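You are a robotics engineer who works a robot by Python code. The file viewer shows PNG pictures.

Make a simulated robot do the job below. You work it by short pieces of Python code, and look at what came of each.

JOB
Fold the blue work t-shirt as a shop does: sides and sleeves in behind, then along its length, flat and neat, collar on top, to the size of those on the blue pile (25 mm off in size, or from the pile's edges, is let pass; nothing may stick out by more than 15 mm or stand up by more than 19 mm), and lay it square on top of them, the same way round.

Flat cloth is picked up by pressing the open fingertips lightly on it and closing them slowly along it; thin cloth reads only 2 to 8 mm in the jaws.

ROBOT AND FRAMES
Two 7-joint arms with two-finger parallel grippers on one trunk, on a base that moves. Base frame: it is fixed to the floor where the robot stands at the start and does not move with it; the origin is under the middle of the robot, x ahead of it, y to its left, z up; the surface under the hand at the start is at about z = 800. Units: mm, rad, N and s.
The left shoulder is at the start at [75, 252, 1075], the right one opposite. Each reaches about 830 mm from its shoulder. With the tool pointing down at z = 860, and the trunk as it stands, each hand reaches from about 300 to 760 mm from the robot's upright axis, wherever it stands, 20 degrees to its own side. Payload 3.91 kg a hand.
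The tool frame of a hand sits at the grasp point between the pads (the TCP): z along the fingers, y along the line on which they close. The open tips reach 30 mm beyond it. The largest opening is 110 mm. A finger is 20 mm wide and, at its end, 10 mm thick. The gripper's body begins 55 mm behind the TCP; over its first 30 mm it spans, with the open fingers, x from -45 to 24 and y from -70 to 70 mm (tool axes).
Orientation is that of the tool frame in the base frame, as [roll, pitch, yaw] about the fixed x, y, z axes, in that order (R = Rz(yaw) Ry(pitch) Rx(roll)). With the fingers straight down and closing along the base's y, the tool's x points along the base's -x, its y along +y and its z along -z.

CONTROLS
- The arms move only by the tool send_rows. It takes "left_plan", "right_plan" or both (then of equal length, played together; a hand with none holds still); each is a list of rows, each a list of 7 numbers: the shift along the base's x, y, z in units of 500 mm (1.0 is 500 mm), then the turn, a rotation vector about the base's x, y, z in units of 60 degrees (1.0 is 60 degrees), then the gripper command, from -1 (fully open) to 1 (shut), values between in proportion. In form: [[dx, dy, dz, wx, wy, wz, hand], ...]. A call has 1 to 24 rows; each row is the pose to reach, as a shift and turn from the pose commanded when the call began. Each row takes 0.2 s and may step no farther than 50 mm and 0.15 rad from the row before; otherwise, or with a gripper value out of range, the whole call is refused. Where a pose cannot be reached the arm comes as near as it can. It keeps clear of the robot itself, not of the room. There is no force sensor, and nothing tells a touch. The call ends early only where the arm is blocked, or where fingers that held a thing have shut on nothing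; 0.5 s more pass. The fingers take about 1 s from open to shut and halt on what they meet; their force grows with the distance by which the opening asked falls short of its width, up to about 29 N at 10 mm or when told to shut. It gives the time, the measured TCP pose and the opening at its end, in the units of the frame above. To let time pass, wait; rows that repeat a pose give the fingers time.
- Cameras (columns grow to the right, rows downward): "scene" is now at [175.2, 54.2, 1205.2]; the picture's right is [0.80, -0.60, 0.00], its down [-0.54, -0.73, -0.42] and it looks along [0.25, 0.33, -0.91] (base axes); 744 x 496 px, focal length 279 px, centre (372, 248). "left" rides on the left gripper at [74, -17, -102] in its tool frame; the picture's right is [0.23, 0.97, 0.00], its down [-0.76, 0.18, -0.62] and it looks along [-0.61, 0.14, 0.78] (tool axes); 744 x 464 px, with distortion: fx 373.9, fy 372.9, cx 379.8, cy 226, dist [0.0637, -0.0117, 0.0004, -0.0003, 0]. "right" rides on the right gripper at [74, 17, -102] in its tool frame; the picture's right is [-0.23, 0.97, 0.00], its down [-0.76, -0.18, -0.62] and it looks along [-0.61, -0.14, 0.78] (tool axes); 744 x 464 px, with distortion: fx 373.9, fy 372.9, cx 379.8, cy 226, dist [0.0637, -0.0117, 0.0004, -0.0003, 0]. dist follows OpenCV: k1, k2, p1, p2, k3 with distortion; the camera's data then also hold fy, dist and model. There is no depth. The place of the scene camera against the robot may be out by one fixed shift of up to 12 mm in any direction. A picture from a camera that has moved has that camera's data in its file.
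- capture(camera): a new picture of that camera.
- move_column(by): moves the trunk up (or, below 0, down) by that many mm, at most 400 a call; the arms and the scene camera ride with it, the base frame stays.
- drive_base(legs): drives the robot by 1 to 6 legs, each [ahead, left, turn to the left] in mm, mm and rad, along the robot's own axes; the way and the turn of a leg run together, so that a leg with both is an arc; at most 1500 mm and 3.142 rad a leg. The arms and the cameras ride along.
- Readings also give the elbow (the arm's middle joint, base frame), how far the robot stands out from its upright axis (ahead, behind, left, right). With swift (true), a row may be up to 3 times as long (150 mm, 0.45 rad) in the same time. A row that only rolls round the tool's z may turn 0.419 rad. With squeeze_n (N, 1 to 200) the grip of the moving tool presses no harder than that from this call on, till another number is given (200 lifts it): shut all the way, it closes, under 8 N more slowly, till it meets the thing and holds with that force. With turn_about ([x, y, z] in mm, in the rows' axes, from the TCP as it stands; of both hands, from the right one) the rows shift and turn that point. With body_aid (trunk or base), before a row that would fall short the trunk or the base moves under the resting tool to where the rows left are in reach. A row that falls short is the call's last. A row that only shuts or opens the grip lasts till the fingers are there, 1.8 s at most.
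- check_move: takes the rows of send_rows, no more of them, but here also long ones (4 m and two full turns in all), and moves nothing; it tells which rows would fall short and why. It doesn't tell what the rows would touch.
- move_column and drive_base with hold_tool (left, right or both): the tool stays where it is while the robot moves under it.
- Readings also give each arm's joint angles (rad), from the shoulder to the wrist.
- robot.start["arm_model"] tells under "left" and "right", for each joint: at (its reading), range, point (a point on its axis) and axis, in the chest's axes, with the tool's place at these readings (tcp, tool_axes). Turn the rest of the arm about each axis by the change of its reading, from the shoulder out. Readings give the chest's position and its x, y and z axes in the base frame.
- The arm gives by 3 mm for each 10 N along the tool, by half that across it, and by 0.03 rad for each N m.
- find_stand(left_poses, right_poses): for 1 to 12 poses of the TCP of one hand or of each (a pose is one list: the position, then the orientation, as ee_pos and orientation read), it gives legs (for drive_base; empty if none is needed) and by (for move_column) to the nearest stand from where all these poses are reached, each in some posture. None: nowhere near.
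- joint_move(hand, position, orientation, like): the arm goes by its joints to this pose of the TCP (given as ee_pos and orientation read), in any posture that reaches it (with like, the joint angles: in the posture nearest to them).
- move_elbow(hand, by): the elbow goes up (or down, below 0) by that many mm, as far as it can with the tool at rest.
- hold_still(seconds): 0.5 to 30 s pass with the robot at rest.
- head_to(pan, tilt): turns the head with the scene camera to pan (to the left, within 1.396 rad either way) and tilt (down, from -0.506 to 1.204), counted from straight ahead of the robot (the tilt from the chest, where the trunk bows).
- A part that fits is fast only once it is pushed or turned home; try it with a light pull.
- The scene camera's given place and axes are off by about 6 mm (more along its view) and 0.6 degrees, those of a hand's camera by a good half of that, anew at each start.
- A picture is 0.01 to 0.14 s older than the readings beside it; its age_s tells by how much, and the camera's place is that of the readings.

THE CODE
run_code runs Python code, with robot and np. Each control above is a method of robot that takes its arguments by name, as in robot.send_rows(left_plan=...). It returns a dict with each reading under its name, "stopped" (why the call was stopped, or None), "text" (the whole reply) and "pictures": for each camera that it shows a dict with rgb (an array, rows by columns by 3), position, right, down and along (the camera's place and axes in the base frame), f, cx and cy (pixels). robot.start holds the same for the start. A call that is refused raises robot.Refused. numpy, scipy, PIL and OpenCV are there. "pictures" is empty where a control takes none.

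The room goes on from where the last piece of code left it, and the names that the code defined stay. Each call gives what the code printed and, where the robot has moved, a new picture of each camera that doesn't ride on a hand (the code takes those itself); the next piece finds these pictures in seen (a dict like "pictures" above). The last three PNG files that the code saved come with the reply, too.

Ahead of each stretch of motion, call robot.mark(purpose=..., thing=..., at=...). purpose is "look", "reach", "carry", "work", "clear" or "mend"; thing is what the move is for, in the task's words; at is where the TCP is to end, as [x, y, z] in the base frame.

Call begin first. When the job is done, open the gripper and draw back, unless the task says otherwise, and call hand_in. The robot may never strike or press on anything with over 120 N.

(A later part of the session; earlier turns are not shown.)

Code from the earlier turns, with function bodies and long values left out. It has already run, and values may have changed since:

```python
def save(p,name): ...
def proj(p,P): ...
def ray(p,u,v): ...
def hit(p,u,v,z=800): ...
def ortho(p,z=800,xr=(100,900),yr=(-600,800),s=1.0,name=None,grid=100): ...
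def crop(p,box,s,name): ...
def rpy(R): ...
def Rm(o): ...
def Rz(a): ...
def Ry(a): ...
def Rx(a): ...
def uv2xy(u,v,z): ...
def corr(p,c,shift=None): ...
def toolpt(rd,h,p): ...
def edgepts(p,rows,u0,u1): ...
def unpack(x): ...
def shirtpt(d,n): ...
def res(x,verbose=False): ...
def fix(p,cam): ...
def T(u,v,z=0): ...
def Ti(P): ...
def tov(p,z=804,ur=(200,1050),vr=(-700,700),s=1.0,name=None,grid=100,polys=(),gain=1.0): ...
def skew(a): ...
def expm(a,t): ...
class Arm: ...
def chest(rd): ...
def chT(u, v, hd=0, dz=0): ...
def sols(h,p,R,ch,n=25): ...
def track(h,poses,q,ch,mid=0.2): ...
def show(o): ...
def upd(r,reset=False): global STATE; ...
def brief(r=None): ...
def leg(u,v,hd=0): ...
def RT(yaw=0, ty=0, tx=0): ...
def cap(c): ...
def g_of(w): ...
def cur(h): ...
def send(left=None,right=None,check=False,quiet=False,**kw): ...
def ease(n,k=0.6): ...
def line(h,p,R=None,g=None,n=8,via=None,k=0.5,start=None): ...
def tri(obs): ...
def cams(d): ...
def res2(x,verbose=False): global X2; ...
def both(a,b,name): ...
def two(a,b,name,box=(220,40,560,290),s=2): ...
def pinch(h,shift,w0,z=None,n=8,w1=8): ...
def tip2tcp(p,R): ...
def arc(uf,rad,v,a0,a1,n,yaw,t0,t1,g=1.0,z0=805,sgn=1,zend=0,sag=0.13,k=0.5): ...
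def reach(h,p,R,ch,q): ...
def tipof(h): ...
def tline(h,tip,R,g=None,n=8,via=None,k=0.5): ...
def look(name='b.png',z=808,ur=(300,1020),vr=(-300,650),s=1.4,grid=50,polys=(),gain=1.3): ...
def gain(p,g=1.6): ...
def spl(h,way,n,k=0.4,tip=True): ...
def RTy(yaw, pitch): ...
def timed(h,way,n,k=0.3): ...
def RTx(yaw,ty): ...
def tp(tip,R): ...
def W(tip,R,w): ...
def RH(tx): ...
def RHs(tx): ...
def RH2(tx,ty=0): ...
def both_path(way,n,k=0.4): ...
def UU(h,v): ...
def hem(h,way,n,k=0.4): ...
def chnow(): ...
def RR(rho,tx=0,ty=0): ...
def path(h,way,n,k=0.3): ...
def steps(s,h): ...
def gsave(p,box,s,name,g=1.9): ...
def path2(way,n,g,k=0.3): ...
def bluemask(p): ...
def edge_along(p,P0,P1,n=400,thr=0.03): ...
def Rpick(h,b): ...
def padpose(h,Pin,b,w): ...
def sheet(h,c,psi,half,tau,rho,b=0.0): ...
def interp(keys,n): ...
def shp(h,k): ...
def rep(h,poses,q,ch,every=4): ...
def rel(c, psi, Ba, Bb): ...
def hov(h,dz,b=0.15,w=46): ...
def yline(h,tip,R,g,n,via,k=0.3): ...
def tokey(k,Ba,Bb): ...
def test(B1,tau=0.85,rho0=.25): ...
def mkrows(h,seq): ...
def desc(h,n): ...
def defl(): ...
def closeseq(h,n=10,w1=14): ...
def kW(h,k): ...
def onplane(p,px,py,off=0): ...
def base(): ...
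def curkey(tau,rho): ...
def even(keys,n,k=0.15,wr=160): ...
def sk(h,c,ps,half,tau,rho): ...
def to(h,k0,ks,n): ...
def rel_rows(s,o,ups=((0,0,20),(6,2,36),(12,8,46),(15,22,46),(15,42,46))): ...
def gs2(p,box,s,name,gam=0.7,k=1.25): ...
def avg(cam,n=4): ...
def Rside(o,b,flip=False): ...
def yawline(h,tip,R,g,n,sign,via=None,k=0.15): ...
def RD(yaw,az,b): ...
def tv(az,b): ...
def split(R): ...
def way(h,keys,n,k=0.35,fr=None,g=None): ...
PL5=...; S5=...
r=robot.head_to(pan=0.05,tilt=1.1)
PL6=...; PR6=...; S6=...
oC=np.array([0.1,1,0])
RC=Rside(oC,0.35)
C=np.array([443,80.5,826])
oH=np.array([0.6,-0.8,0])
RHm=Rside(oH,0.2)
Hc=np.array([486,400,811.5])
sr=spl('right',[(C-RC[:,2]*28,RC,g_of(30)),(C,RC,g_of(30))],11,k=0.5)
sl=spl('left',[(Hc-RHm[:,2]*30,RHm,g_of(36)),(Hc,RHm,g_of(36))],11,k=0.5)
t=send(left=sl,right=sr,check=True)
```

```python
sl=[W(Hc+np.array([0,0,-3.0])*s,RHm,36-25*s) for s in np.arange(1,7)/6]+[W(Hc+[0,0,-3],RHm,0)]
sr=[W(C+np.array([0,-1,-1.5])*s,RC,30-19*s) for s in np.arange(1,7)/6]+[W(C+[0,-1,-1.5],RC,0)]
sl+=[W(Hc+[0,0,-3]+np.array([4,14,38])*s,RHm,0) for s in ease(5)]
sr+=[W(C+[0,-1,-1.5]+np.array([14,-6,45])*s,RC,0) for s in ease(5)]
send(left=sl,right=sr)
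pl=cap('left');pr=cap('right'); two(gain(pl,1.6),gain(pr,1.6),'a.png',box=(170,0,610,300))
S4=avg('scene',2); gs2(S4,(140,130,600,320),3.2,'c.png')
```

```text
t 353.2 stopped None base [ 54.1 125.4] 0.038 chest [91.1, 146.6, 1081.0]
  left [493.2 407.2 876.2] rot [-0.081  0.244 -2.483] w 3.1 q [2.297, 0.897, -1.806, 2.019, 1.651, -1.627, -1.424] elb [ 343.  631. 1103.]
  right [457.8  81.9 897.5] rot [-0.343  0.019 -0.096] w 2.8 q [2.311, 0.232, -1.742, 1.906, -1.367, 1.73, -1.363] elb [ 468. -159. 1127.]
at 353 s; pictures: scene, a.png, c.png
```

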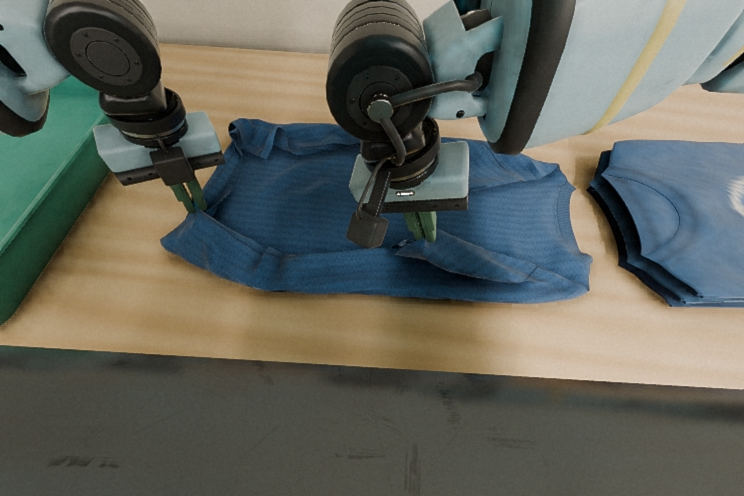

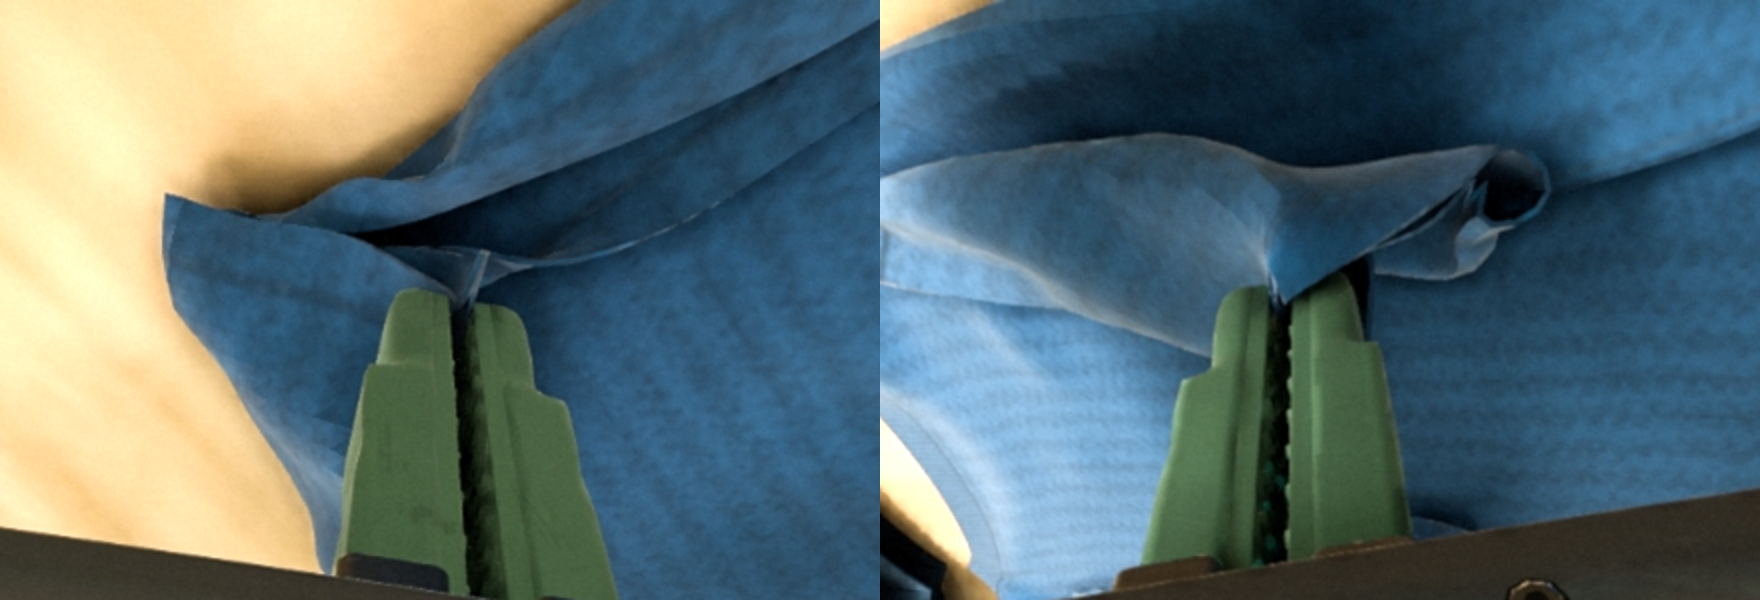

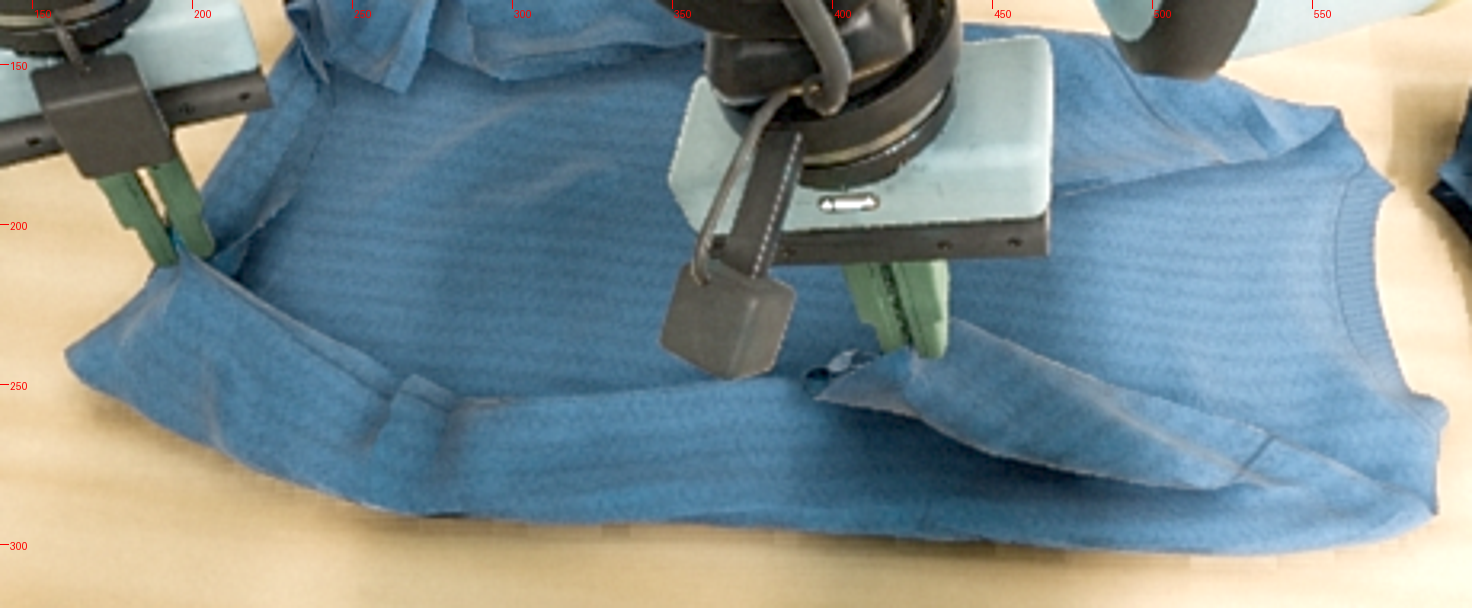

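```python
sl=way('left',[((503,452,858),-2.1,2.6,0.2),((520,480,848),-1.65,3.1,0.25)],14,0.5)
sr=way('right',[((530,35,890),-0.55,-2.0,0.35),((598,-10,858),-0.95,-2.5,0.35)],14,0.5)
print(steps(sl,'left'),steps(sr,'right'))
t=send(left=sl,right=sr,check=True)
TG=[[(406,-150),(415,150),(424,280),(430,497)],[(676,-150),(683,150),(686,280),(692,497)]]
if 'every' in t:
    send(left=sl,right=sr)
    pl=cap('left');pr=cap('right'); both(gain(pl,1.5),gain(pr,1.5),'a.png')
    p=look('b.png',z=810,ur=(330,780),vr=(-250,560),s=1.8,polys=TG,gain=1.5)
```

```text
[7.286 0.078] [15.718  0.078]
every row is in reach
t 356.5 stopped None base [ 54.1 125.4] 0.038 chest [91.2, 146.7, 1081.8]
  left [527.6 477.9 877.2] rot [-0.197  0.201 -1.639] w 3.1 q [2.297, 0.979, -1.833, 1.73, 1.798, -1.641, -0.955] elb [ 322.  649. 1100.]
  right [606.1  -5.7 886. ] rot [-0.328  0.156 -0.94 ] w 2.8 q [2.241, 0.367, -1.782, 1.335, -1.312, 1.763, -1.208] elb [ 463. -203. 1103.]
at 357 s; pictures: scene, a.png, b.png
```

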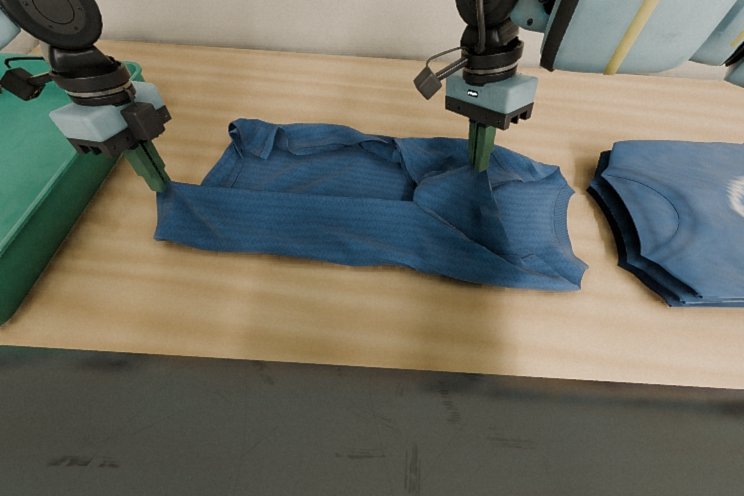

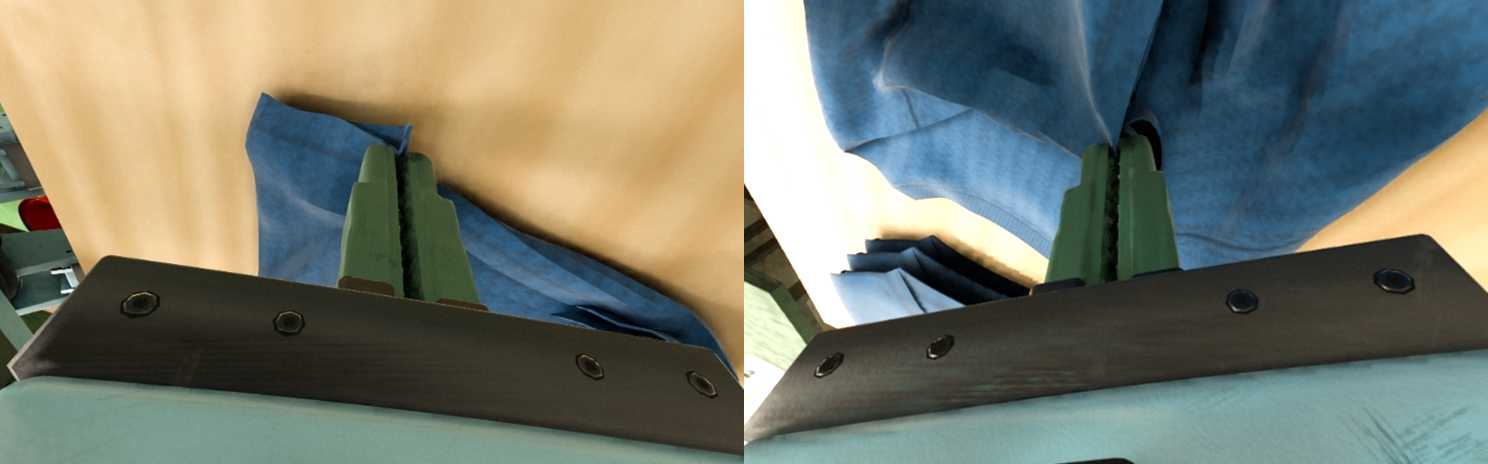

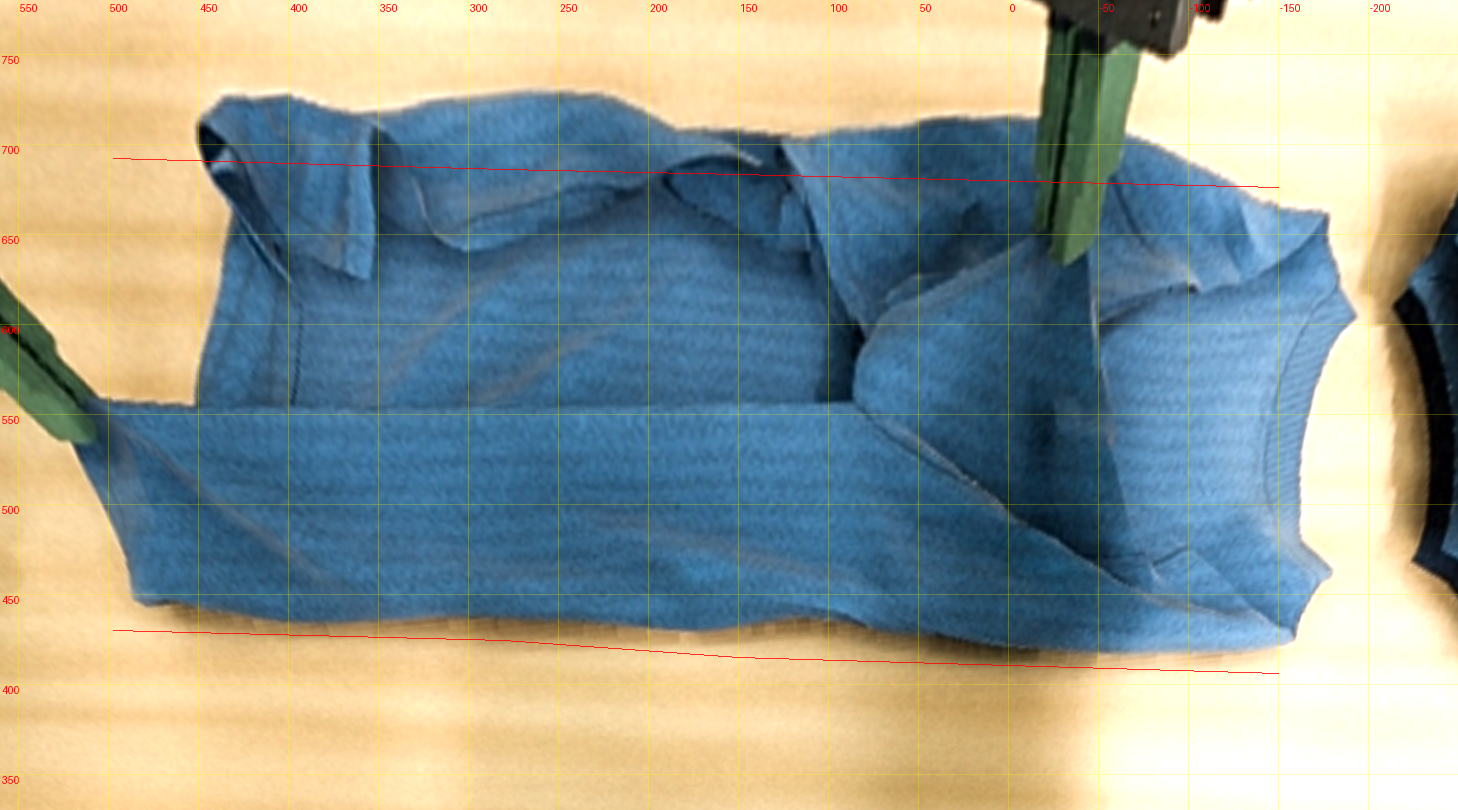

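```python
S4=avg('scene'); gs2(S4,(380,120,600,310),6.5,'c.png'); PR4=avg('right',2); gs2(PR4,(40,0,560,250),2.8,'a.png')
print(Ti(S4['position']),Ti(PR4['position']))
```

```text
[ 268.759  133.912 1191.983] [604.848  83.679 973.77 ]
at 357 s; pictures: c.png, a.png
```

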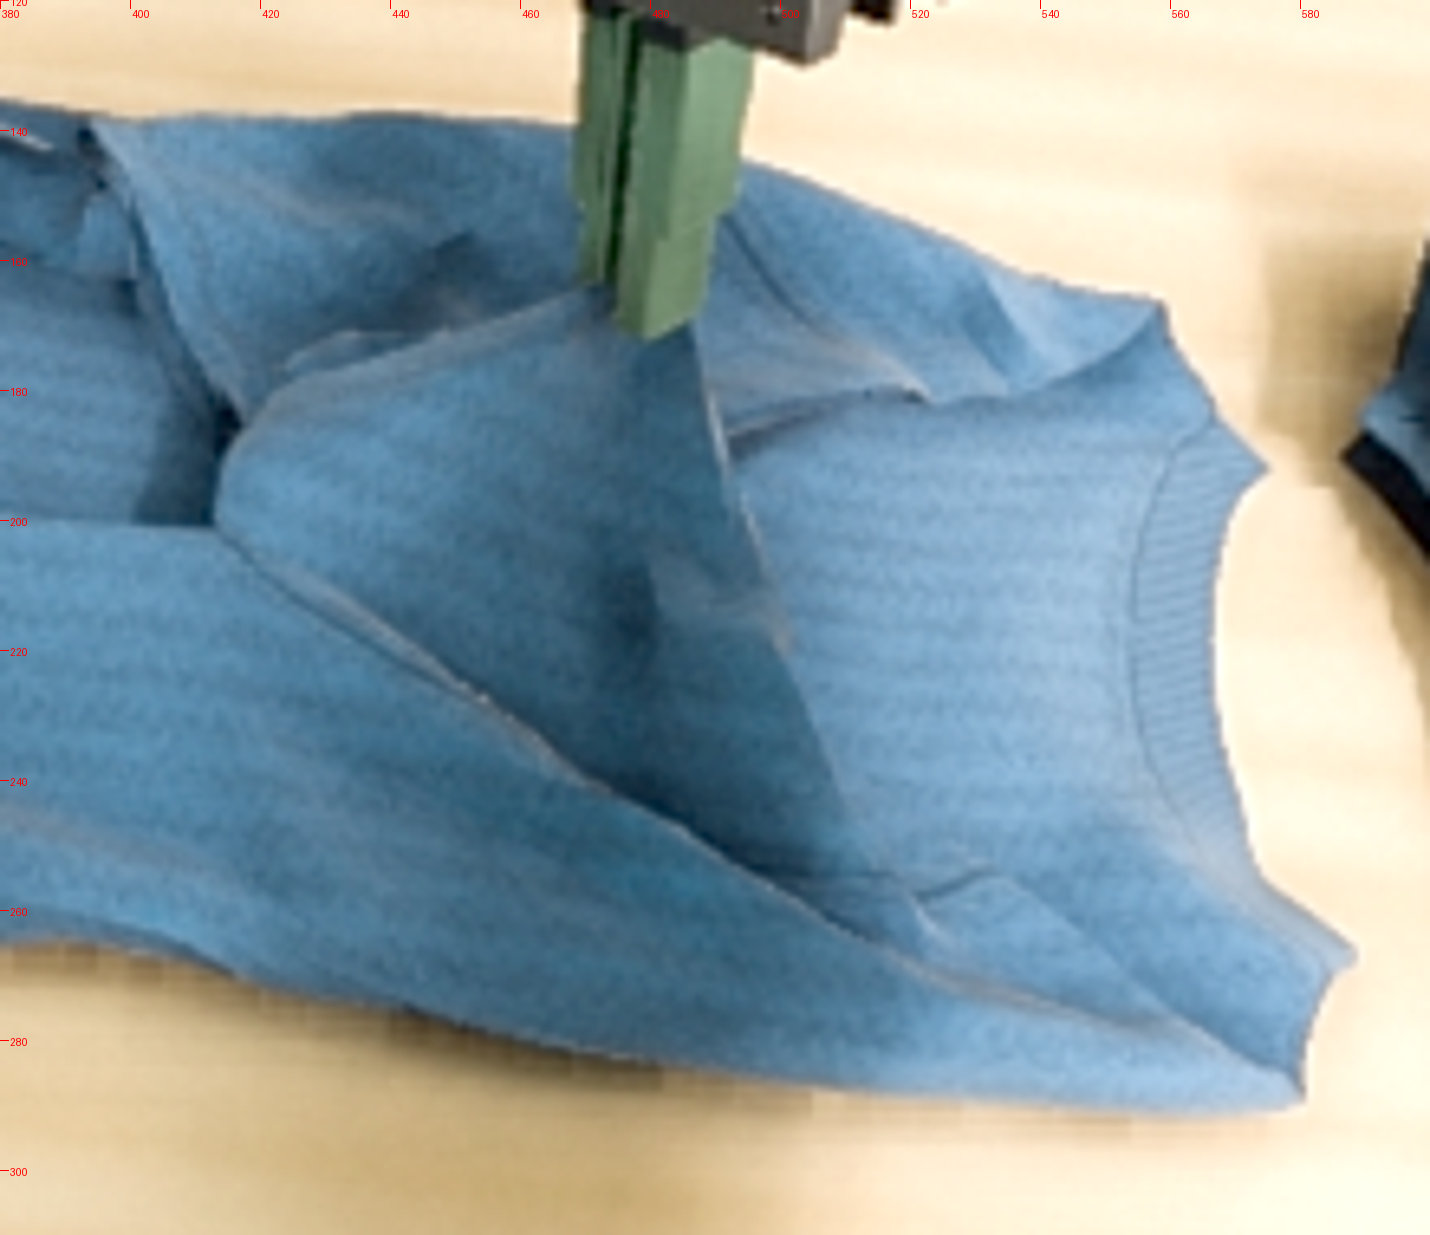

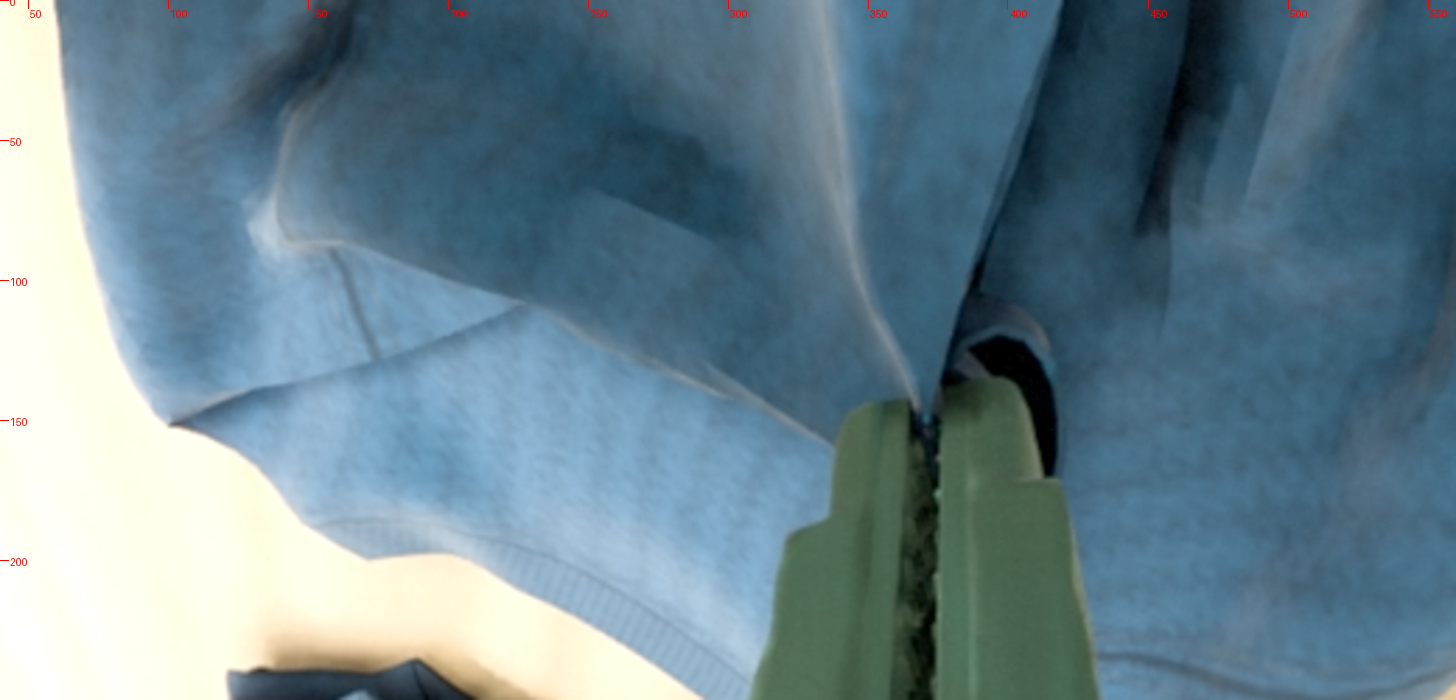

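```python
sl=way('left',[((468,476,868),-1.65,3.1,0.2),((422,474,897),-1.65,3.1,0.1),((468,474,868),-1.65,3.1,0.2),((506,474,832),-1.62,3.1,0.3)],24,0.2)
sr=way('right',[((495,-6,945),-0.95,-2.5,0.35),((398,-4,1018),-0.95,-2.5,0.35),((500,-6,932),-0.95,-2.5,0.38),((590,-8,842),-0.95,-2.5,0.45)],24,0.2)
print(steps(sl,'left'),steps(sr,'right'))
t=send(left=sl,right=sr,check=True)
if 'every' in t:
    send(left=sl,right=sr)
    pl=cap('left');pr=cap('right'); both(gain(pl,1.5),gain(pr,1.5),'a.png')
    p=look('b.png',z=810,ur=(330,780),vr=(-250,560),s=1.8,polys=TG,gain=1.5)
```

```text
[13.651  0.024] [32.028  0.012]
every row is in reach
t 362.4 stopped None base [ 54.1 125.4] 0.038 chest [91.0, 146.6, 1081.2]
  left [514.4 471.4 861.3] rot [-0.231  0.244 -1.61 ] w 3.1 q [2.285, 0.97, -1.869, 1.751, 1.819, -1.628, -0.909] elb [ 325.  647. 1096.]
  right [600.2  -2.4 868.7] rot [-0.419  0.204 -0.937] w 2.8 q [2.241, 0.3, -1.869, 1.257, -1.243, 1.785, -1.234] elb [ 468. -182. 1099.]
at 363 s; pictures: scene, a.png, b.png
```

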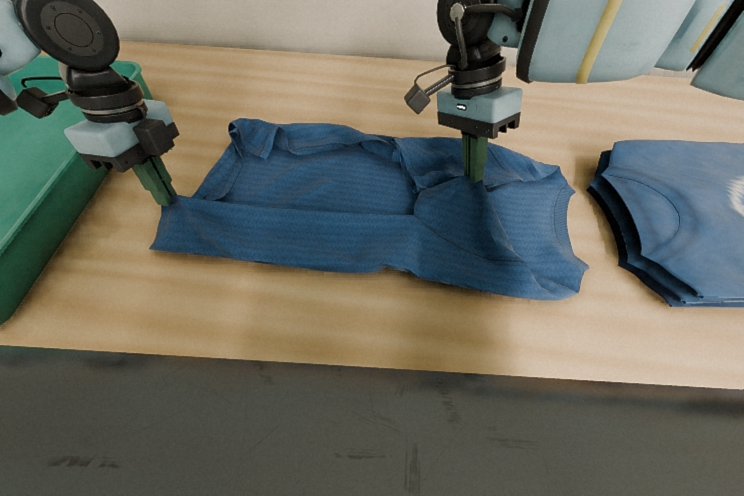

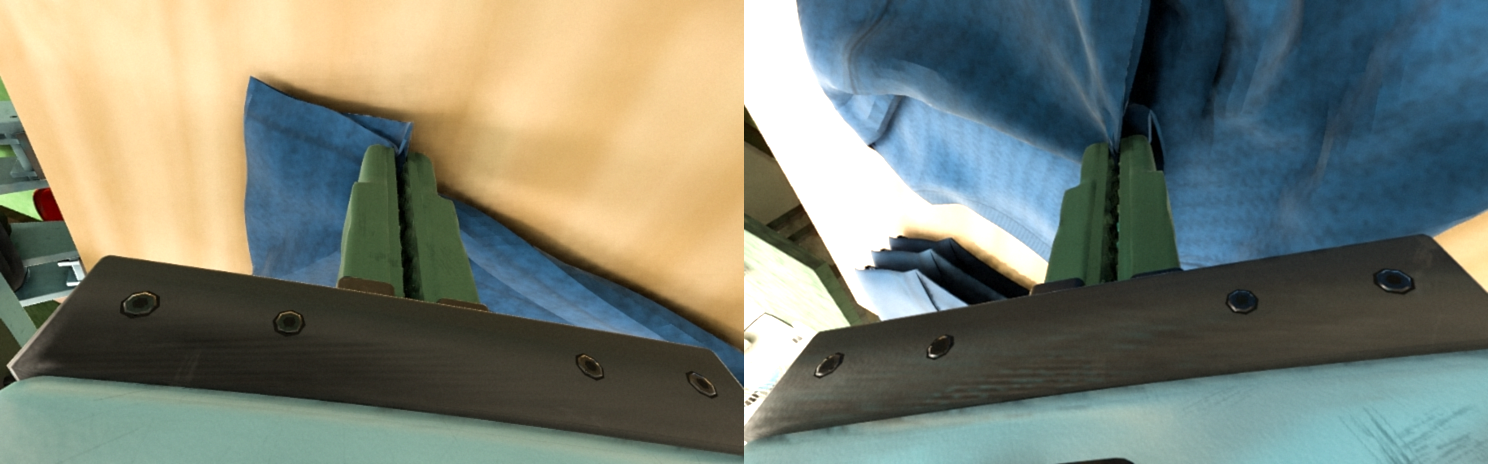

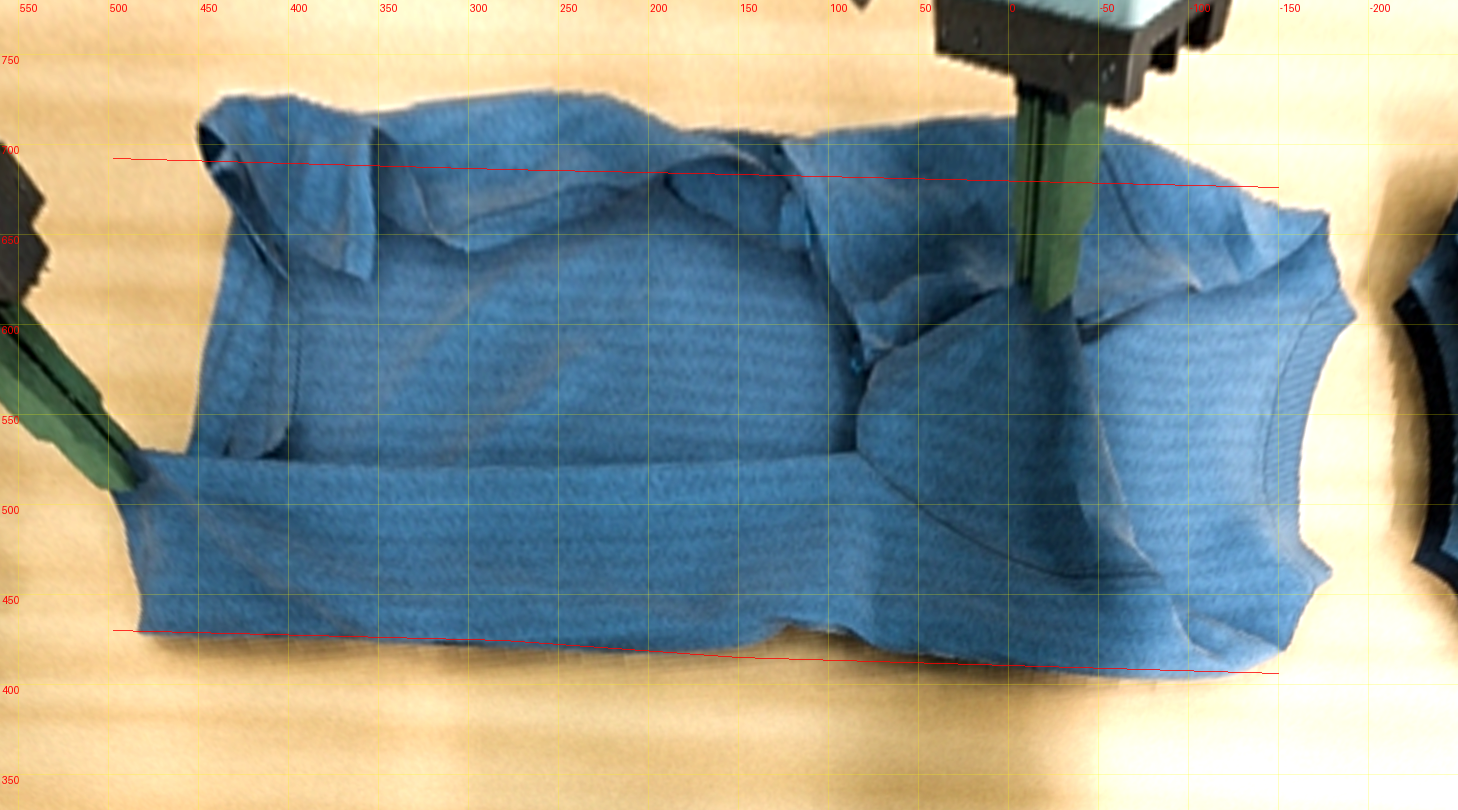

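```python
sl=way('left',[((510,475,814),-1.62,3.1,0.35)],4,0.6); sr=way('right',[((598,-15,822),-0.95,-2.5,0.4)],4,0.6)
sl+=rel_rows(sl,(1,0,0),((0,0,18),(4,2,30),(7,10,36),(8,30,36))); sr+=rel_rows(sr,(0.84,0.54,0),((0,0,18),(2,3,26),(3,14,30),(3,34,30)))
oH=np.array([-0.15,-1,0]); RHm=Rside(oH,0.2,True); oC=np.array([-0.3,1,0]); RC=Rside(oC,0.25)
sl+=line('left',tip2tcp((640,362,885),RHm),RHm,g_of(36),n=15,via=(560,440,935),start=sl[-1],k=0.3)
sr+=line('right',tip2tcp((585,85,885),RC),RC,g_of(32),n=15,via=(598,20,925),start=sr[-1],k=0.3)
print(steps(sl,'left'),steps(sr,'right'))
t=send(left=sl,right=sr,check=True)
if 'every' in t and max(steps(sl,'left')[1],steps(sr,'right')[1])<0.15:
    send(left=sl,right=sr)
    PL7=avg('left',2);PR7=avg('right',2);S7=avg('scene',2)
    gs2(PL7,(150,0,600,300),3,'a.png'); gs2(PR7,(150,0,600,300),3,'c.png')
```

```text
[20.025  0.121] [20.     0.097]
every row is in reach
t 369.1 stopped None base [ 54.1 125.4] 0.038 chest [91.3, 146.6, 1081.9]
  left [638.9 355.  915.3] rot [ 0.2   -0.013 -0.15 ] w 36.4 q [2.403, 0.51, -1.913, 1.47, 1.686, -1.534, 0.728] elb [ 413.  529. 1146.]
  right [582.9  90.7 913.4] rot [-0.249 -0.04   0.283] w 32.9 q [2.344, 0.213, -1.782, 1.543, -1.477, 1.634, -2.094] elb [ 467. -153. 1138.]
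at 369 s; pictures: scene, a.png, c.png
```

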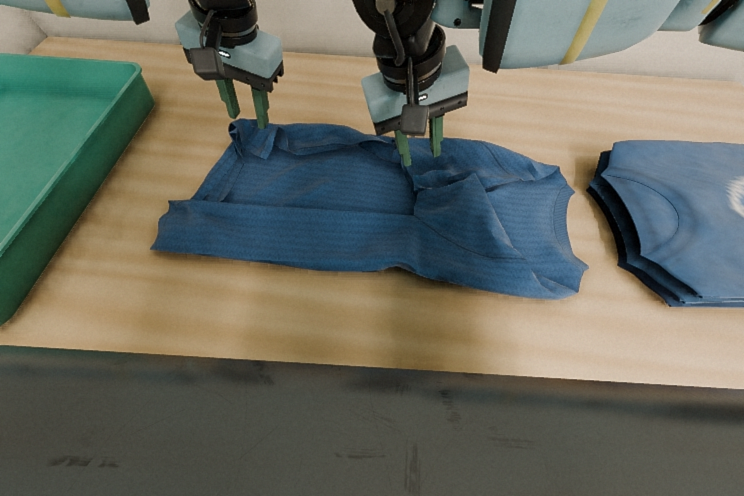

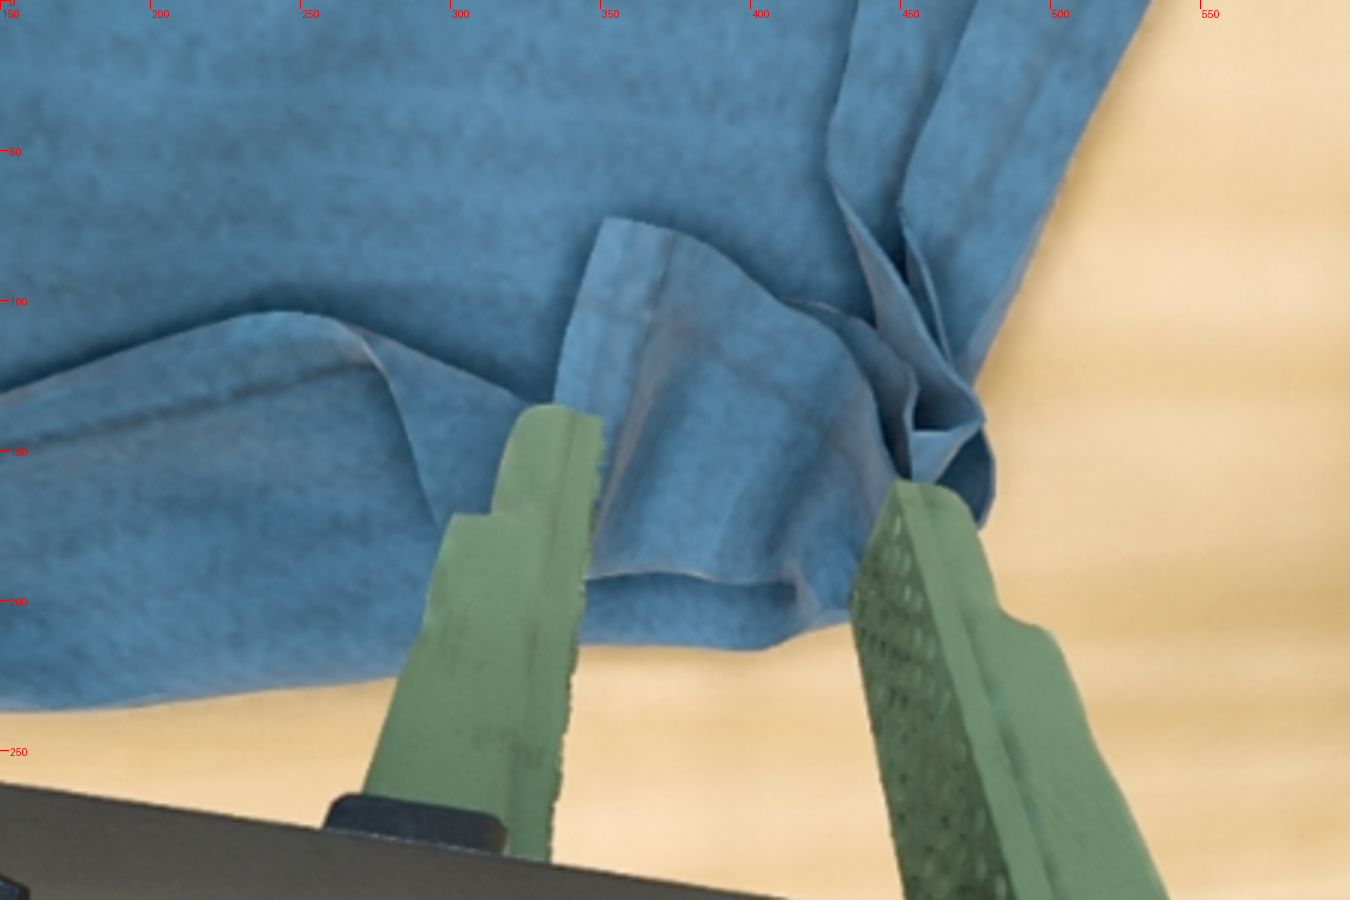

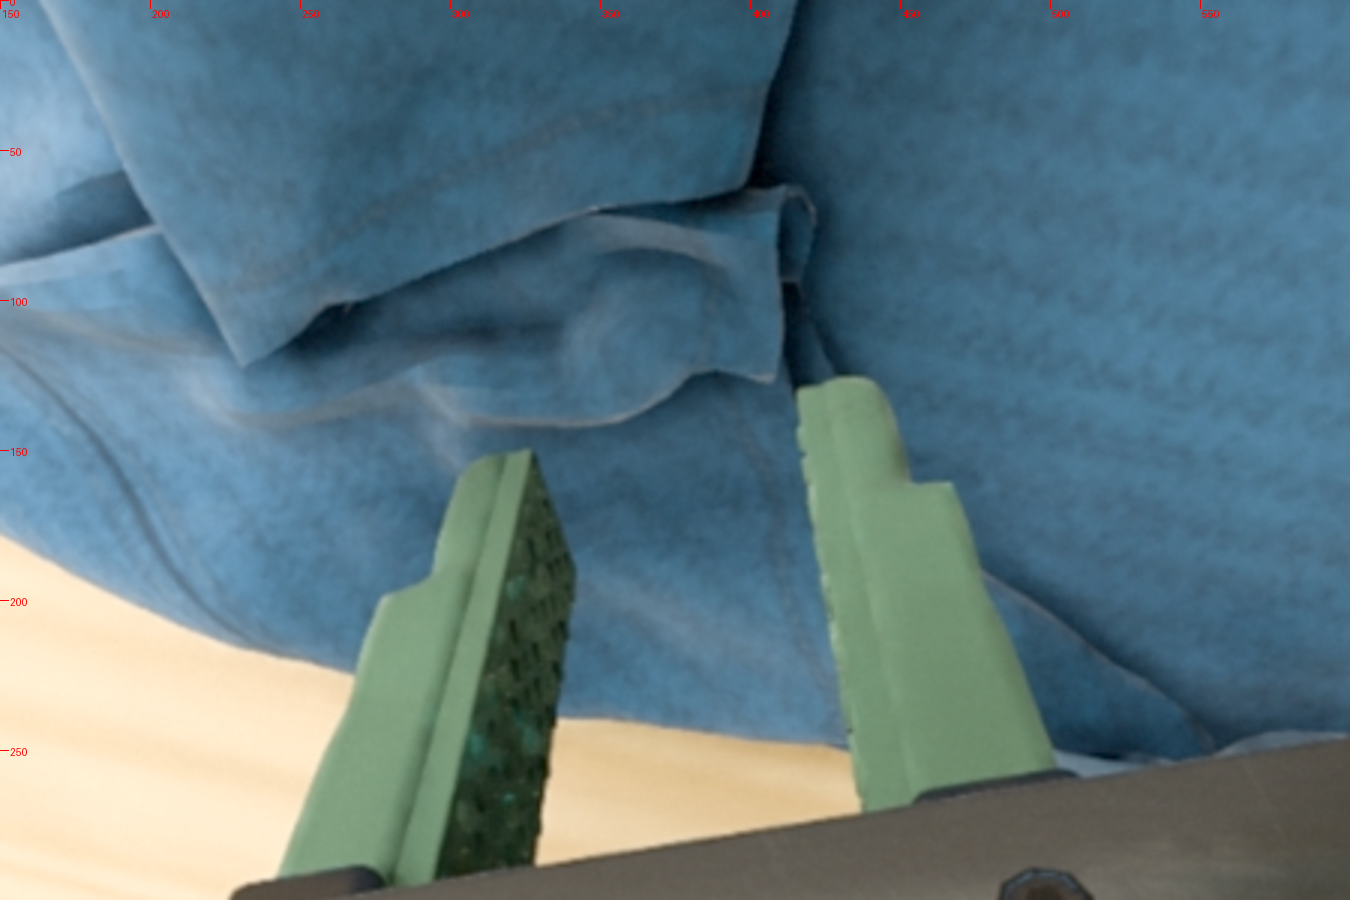

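```python
print('cuff corner',tri([(PR7,408,126),(PL5,236,210),(S5,384,158)]))
print('fold',tri([(PR7,414,62),(PL5,222,192)]))
print('hem corner',tri([(PL7,352,72),(PL5,469,151),(S5,294,104)]))
gs2(S7,(370,120,520,230),9,'c.png')
tov(PR7,z=826,ur=(530,660),vr=(0,130),s=7,grid=10,name='a.png',gain=1.8)
tov(PL5,z=826,ur=(530,660),vr=(0,130),s=7,grid=10,name='b.png',gain=1.8)
print([Ti(x['position']).round(0) for x in(PR7,PL5,S7,PL7)])
```

```text
cuff corner (array([592.2,  84.6, 831.3]), [array([-6.2, -8.6]), array([ 2.8, -1. ]), array([ 0.3, -2.2])])
fold (array([562.7,  87.5, 833.5]), [array([-0.9, -3.8]), array([1.3, 0.9])])
hem corner (array([625.5, 353.1, 810.2]), [array([-0.3, -1.6]), array([0.5, 0.4]), array([0.2, 0. ])])
[array([ 504.,  112., 1006.]), array([ 351.,  358., 1132.]), array([ 269.,  134., 1192.]), array([ 561.,  324., 1008.])]
at 369 s; pictures: c.png, a.png, b.png
```

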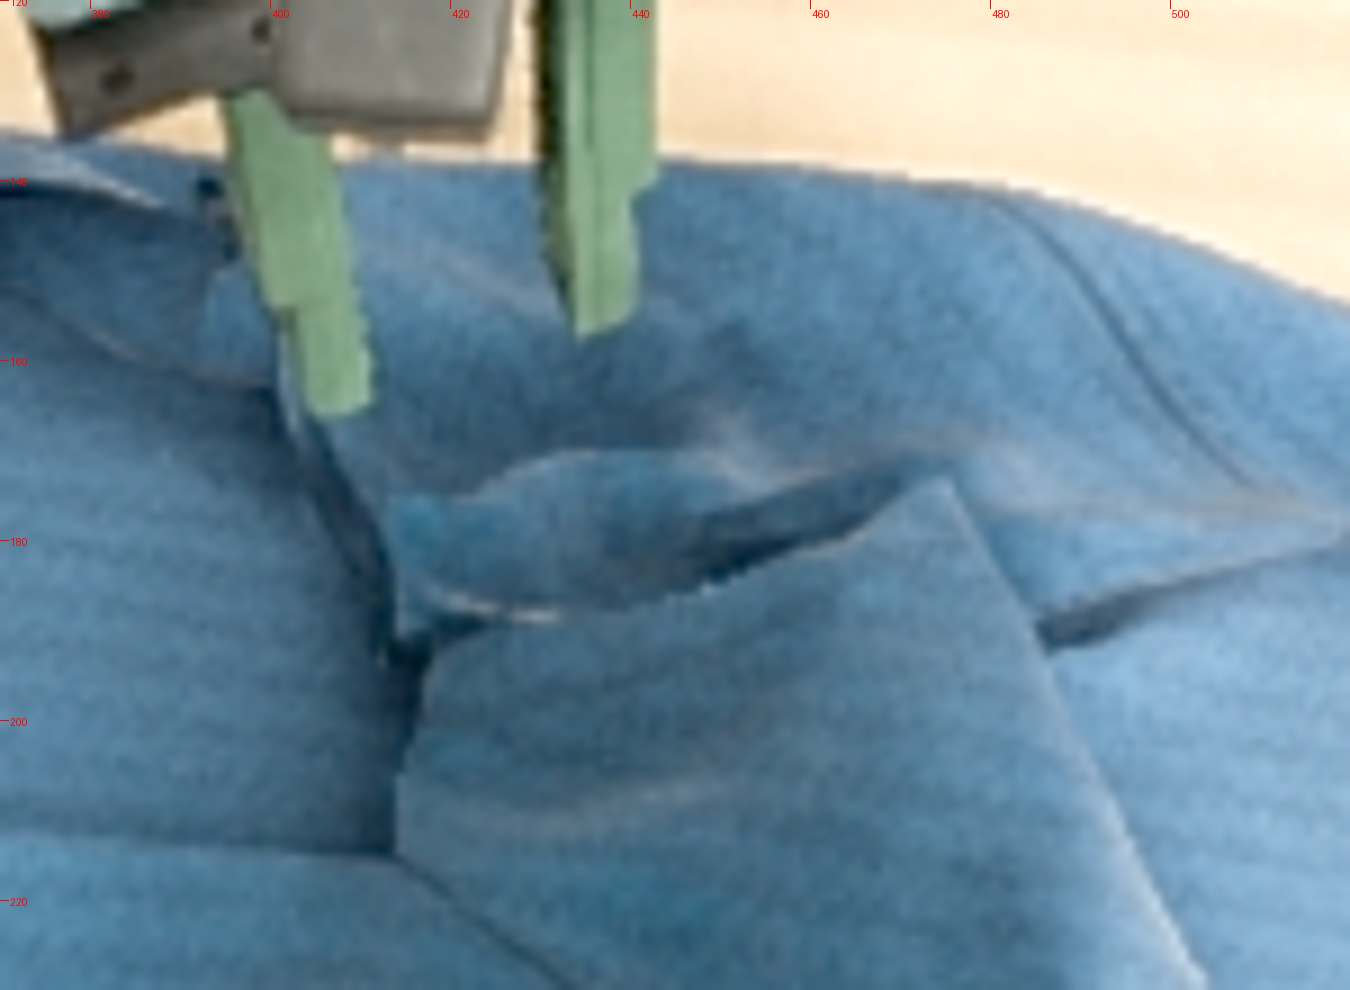

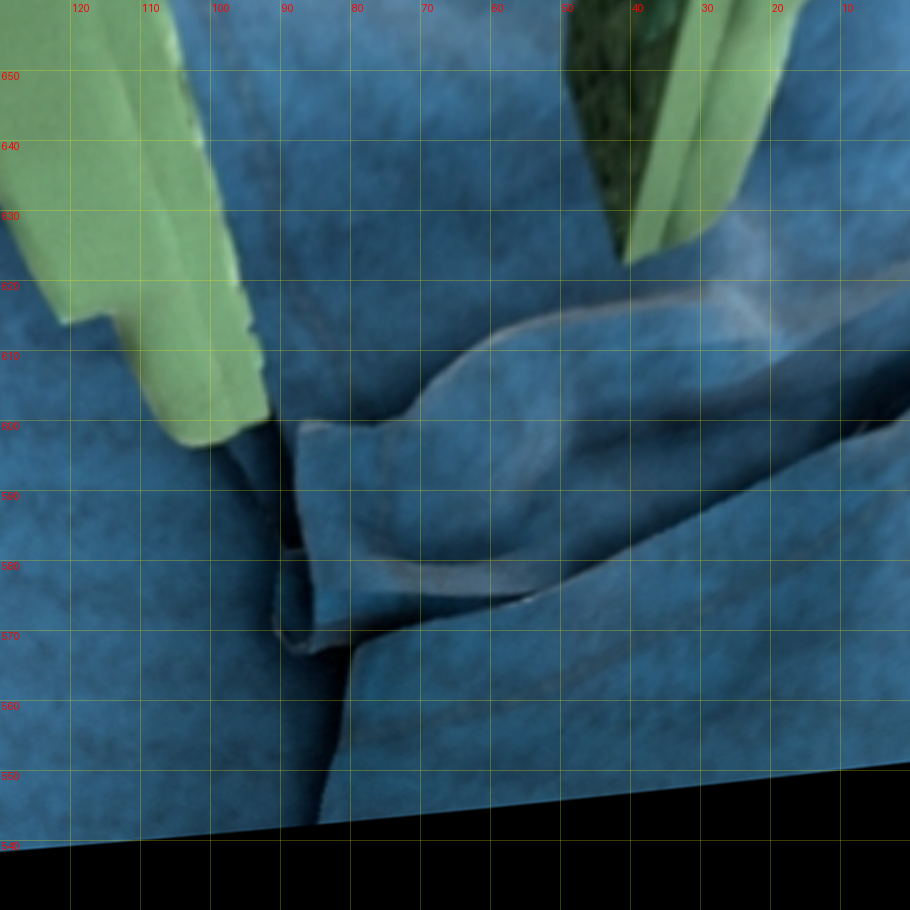

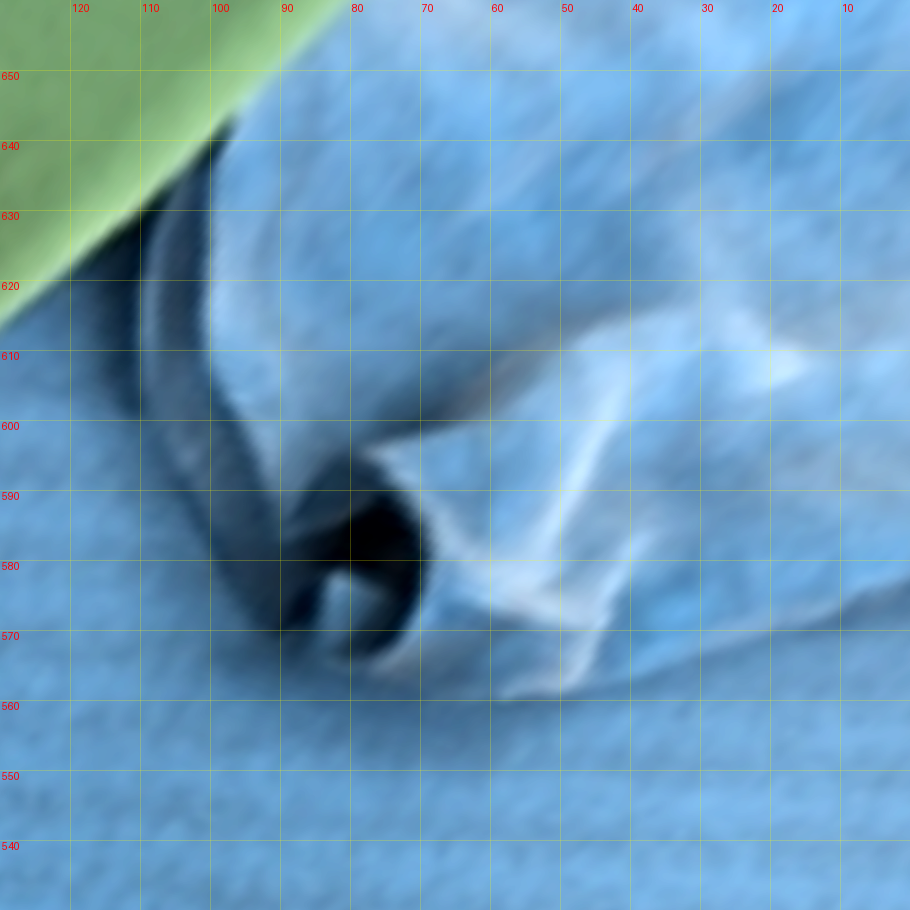

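```python
robot.mark(purpose='mend',thing='far sleeve and far side of the blue t-shirt, folded in anew',at=list(T(490,-33,852)))
oC=np.array([1,0.2,0]); RC=Rside(oC,0.28); C=np.array([591,77,827.])
oH=np.array([-0.08,-1,0]); RHm=Rside(oH,0.2,True); Hc=np.array([637,364,812.])
sr=spl('right',[(C-RC[:,2]*26,RC,g_of(31)),(C,RC,g_of(31))],15,k=0.25)
sl=spl('left',[(Hc-RHm[:,2]*30,RHm,g_of(35)),(Hc,RHm,g_of(35))],15,k=0.6)
print(steps(sl,'left'),steps(sr,'right'))
t=send(left=sl,right=sr,check=True)
if 'every' in t and max(steps(sl,'left')[1],steps(sr,'right')[1])<0.15:
    send(left=sl,right=sr); defl()
    pl=cap('left');pr=cap('right'); two(gain(pl,1.6),gain(pr,1.6),'a.png',box=(220,20,580,290))
```

```text
[6.529 0.01 ] [26.277  0.133]
every row is in reach
t 372.6 stopped None base [ 54.1 125.4] 0.038 chest [91.2, 146.4, 1081.7]
  left [636.7 356.3 842.5] rot [ 0.201 -0.006 -0.081] w 36.4 q [2.288, 0.501, -1.958, 1.464, 1.614, -1.431, 0.822] elb [ 421.  527. 1110.]
  right [598.8  77.  855.6] rot [-0.228  0.189 -1.364] w 32.9 q [2.21, 0.234, -1.817, 1.269, -1.216, 1.566, -0.744] elb [ 472. -160. 1092.]
left defl [ 0.2 -1.7  1.1] pads [array([635.7, 344.5, 809.5]), array([638.6, 380.1, 816.7])]
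right defl [-0.3 -1.6 -0.2] pads [array([575.4,  72.4, 831.2]), array([606.4,  78.6, 822.3])]
at 373 s; pictures: scene, a.png
```

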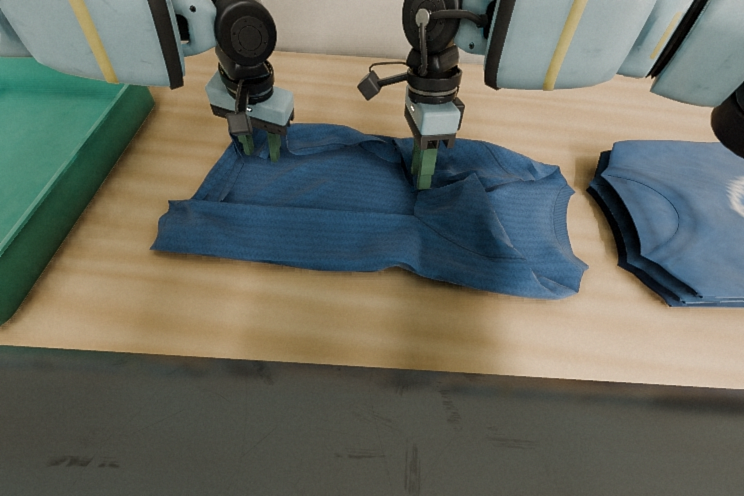

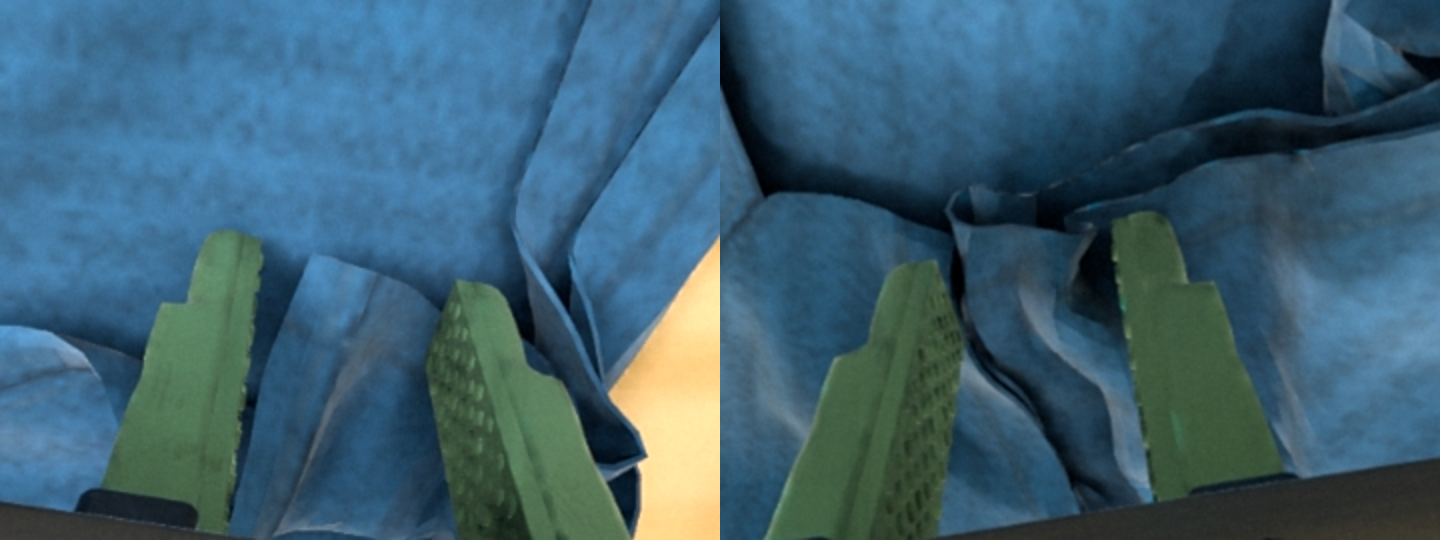

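```python
PR8=avg('right',2); gs2(PR8,(260,40,500,280),5,'a.png')
print(tri([(PR7,408,126),(PR8,406,136)]),tri([(PR7,414,62),(PR8,342,113)]),tri([(PR7,410,75),(PR8,340,131)]),tri([(PR7,395,63),(PR8,334,137)]))
print(Ti(PR8['position']))
```

```text
(array([601.4,  86.9, 821.7]), [array([ 0.1, -0.1]), array([0.1, 0.2])]) (array([571.9,  86.2, 809.3]), [array([ 3. , -1.3]), array([1.5, 3.8])]) (array([574.6,  85.5, 820.9]), [array([ 0.9, -0.5]), array([0.5, 1.2])]) (array([570.5,  78.4, 817.1]), [array([ 4.2, -2. ]), array([2.1, 5.2])])
[627.93  156.489 947.571]
at 375 s; pictures: a.png
```

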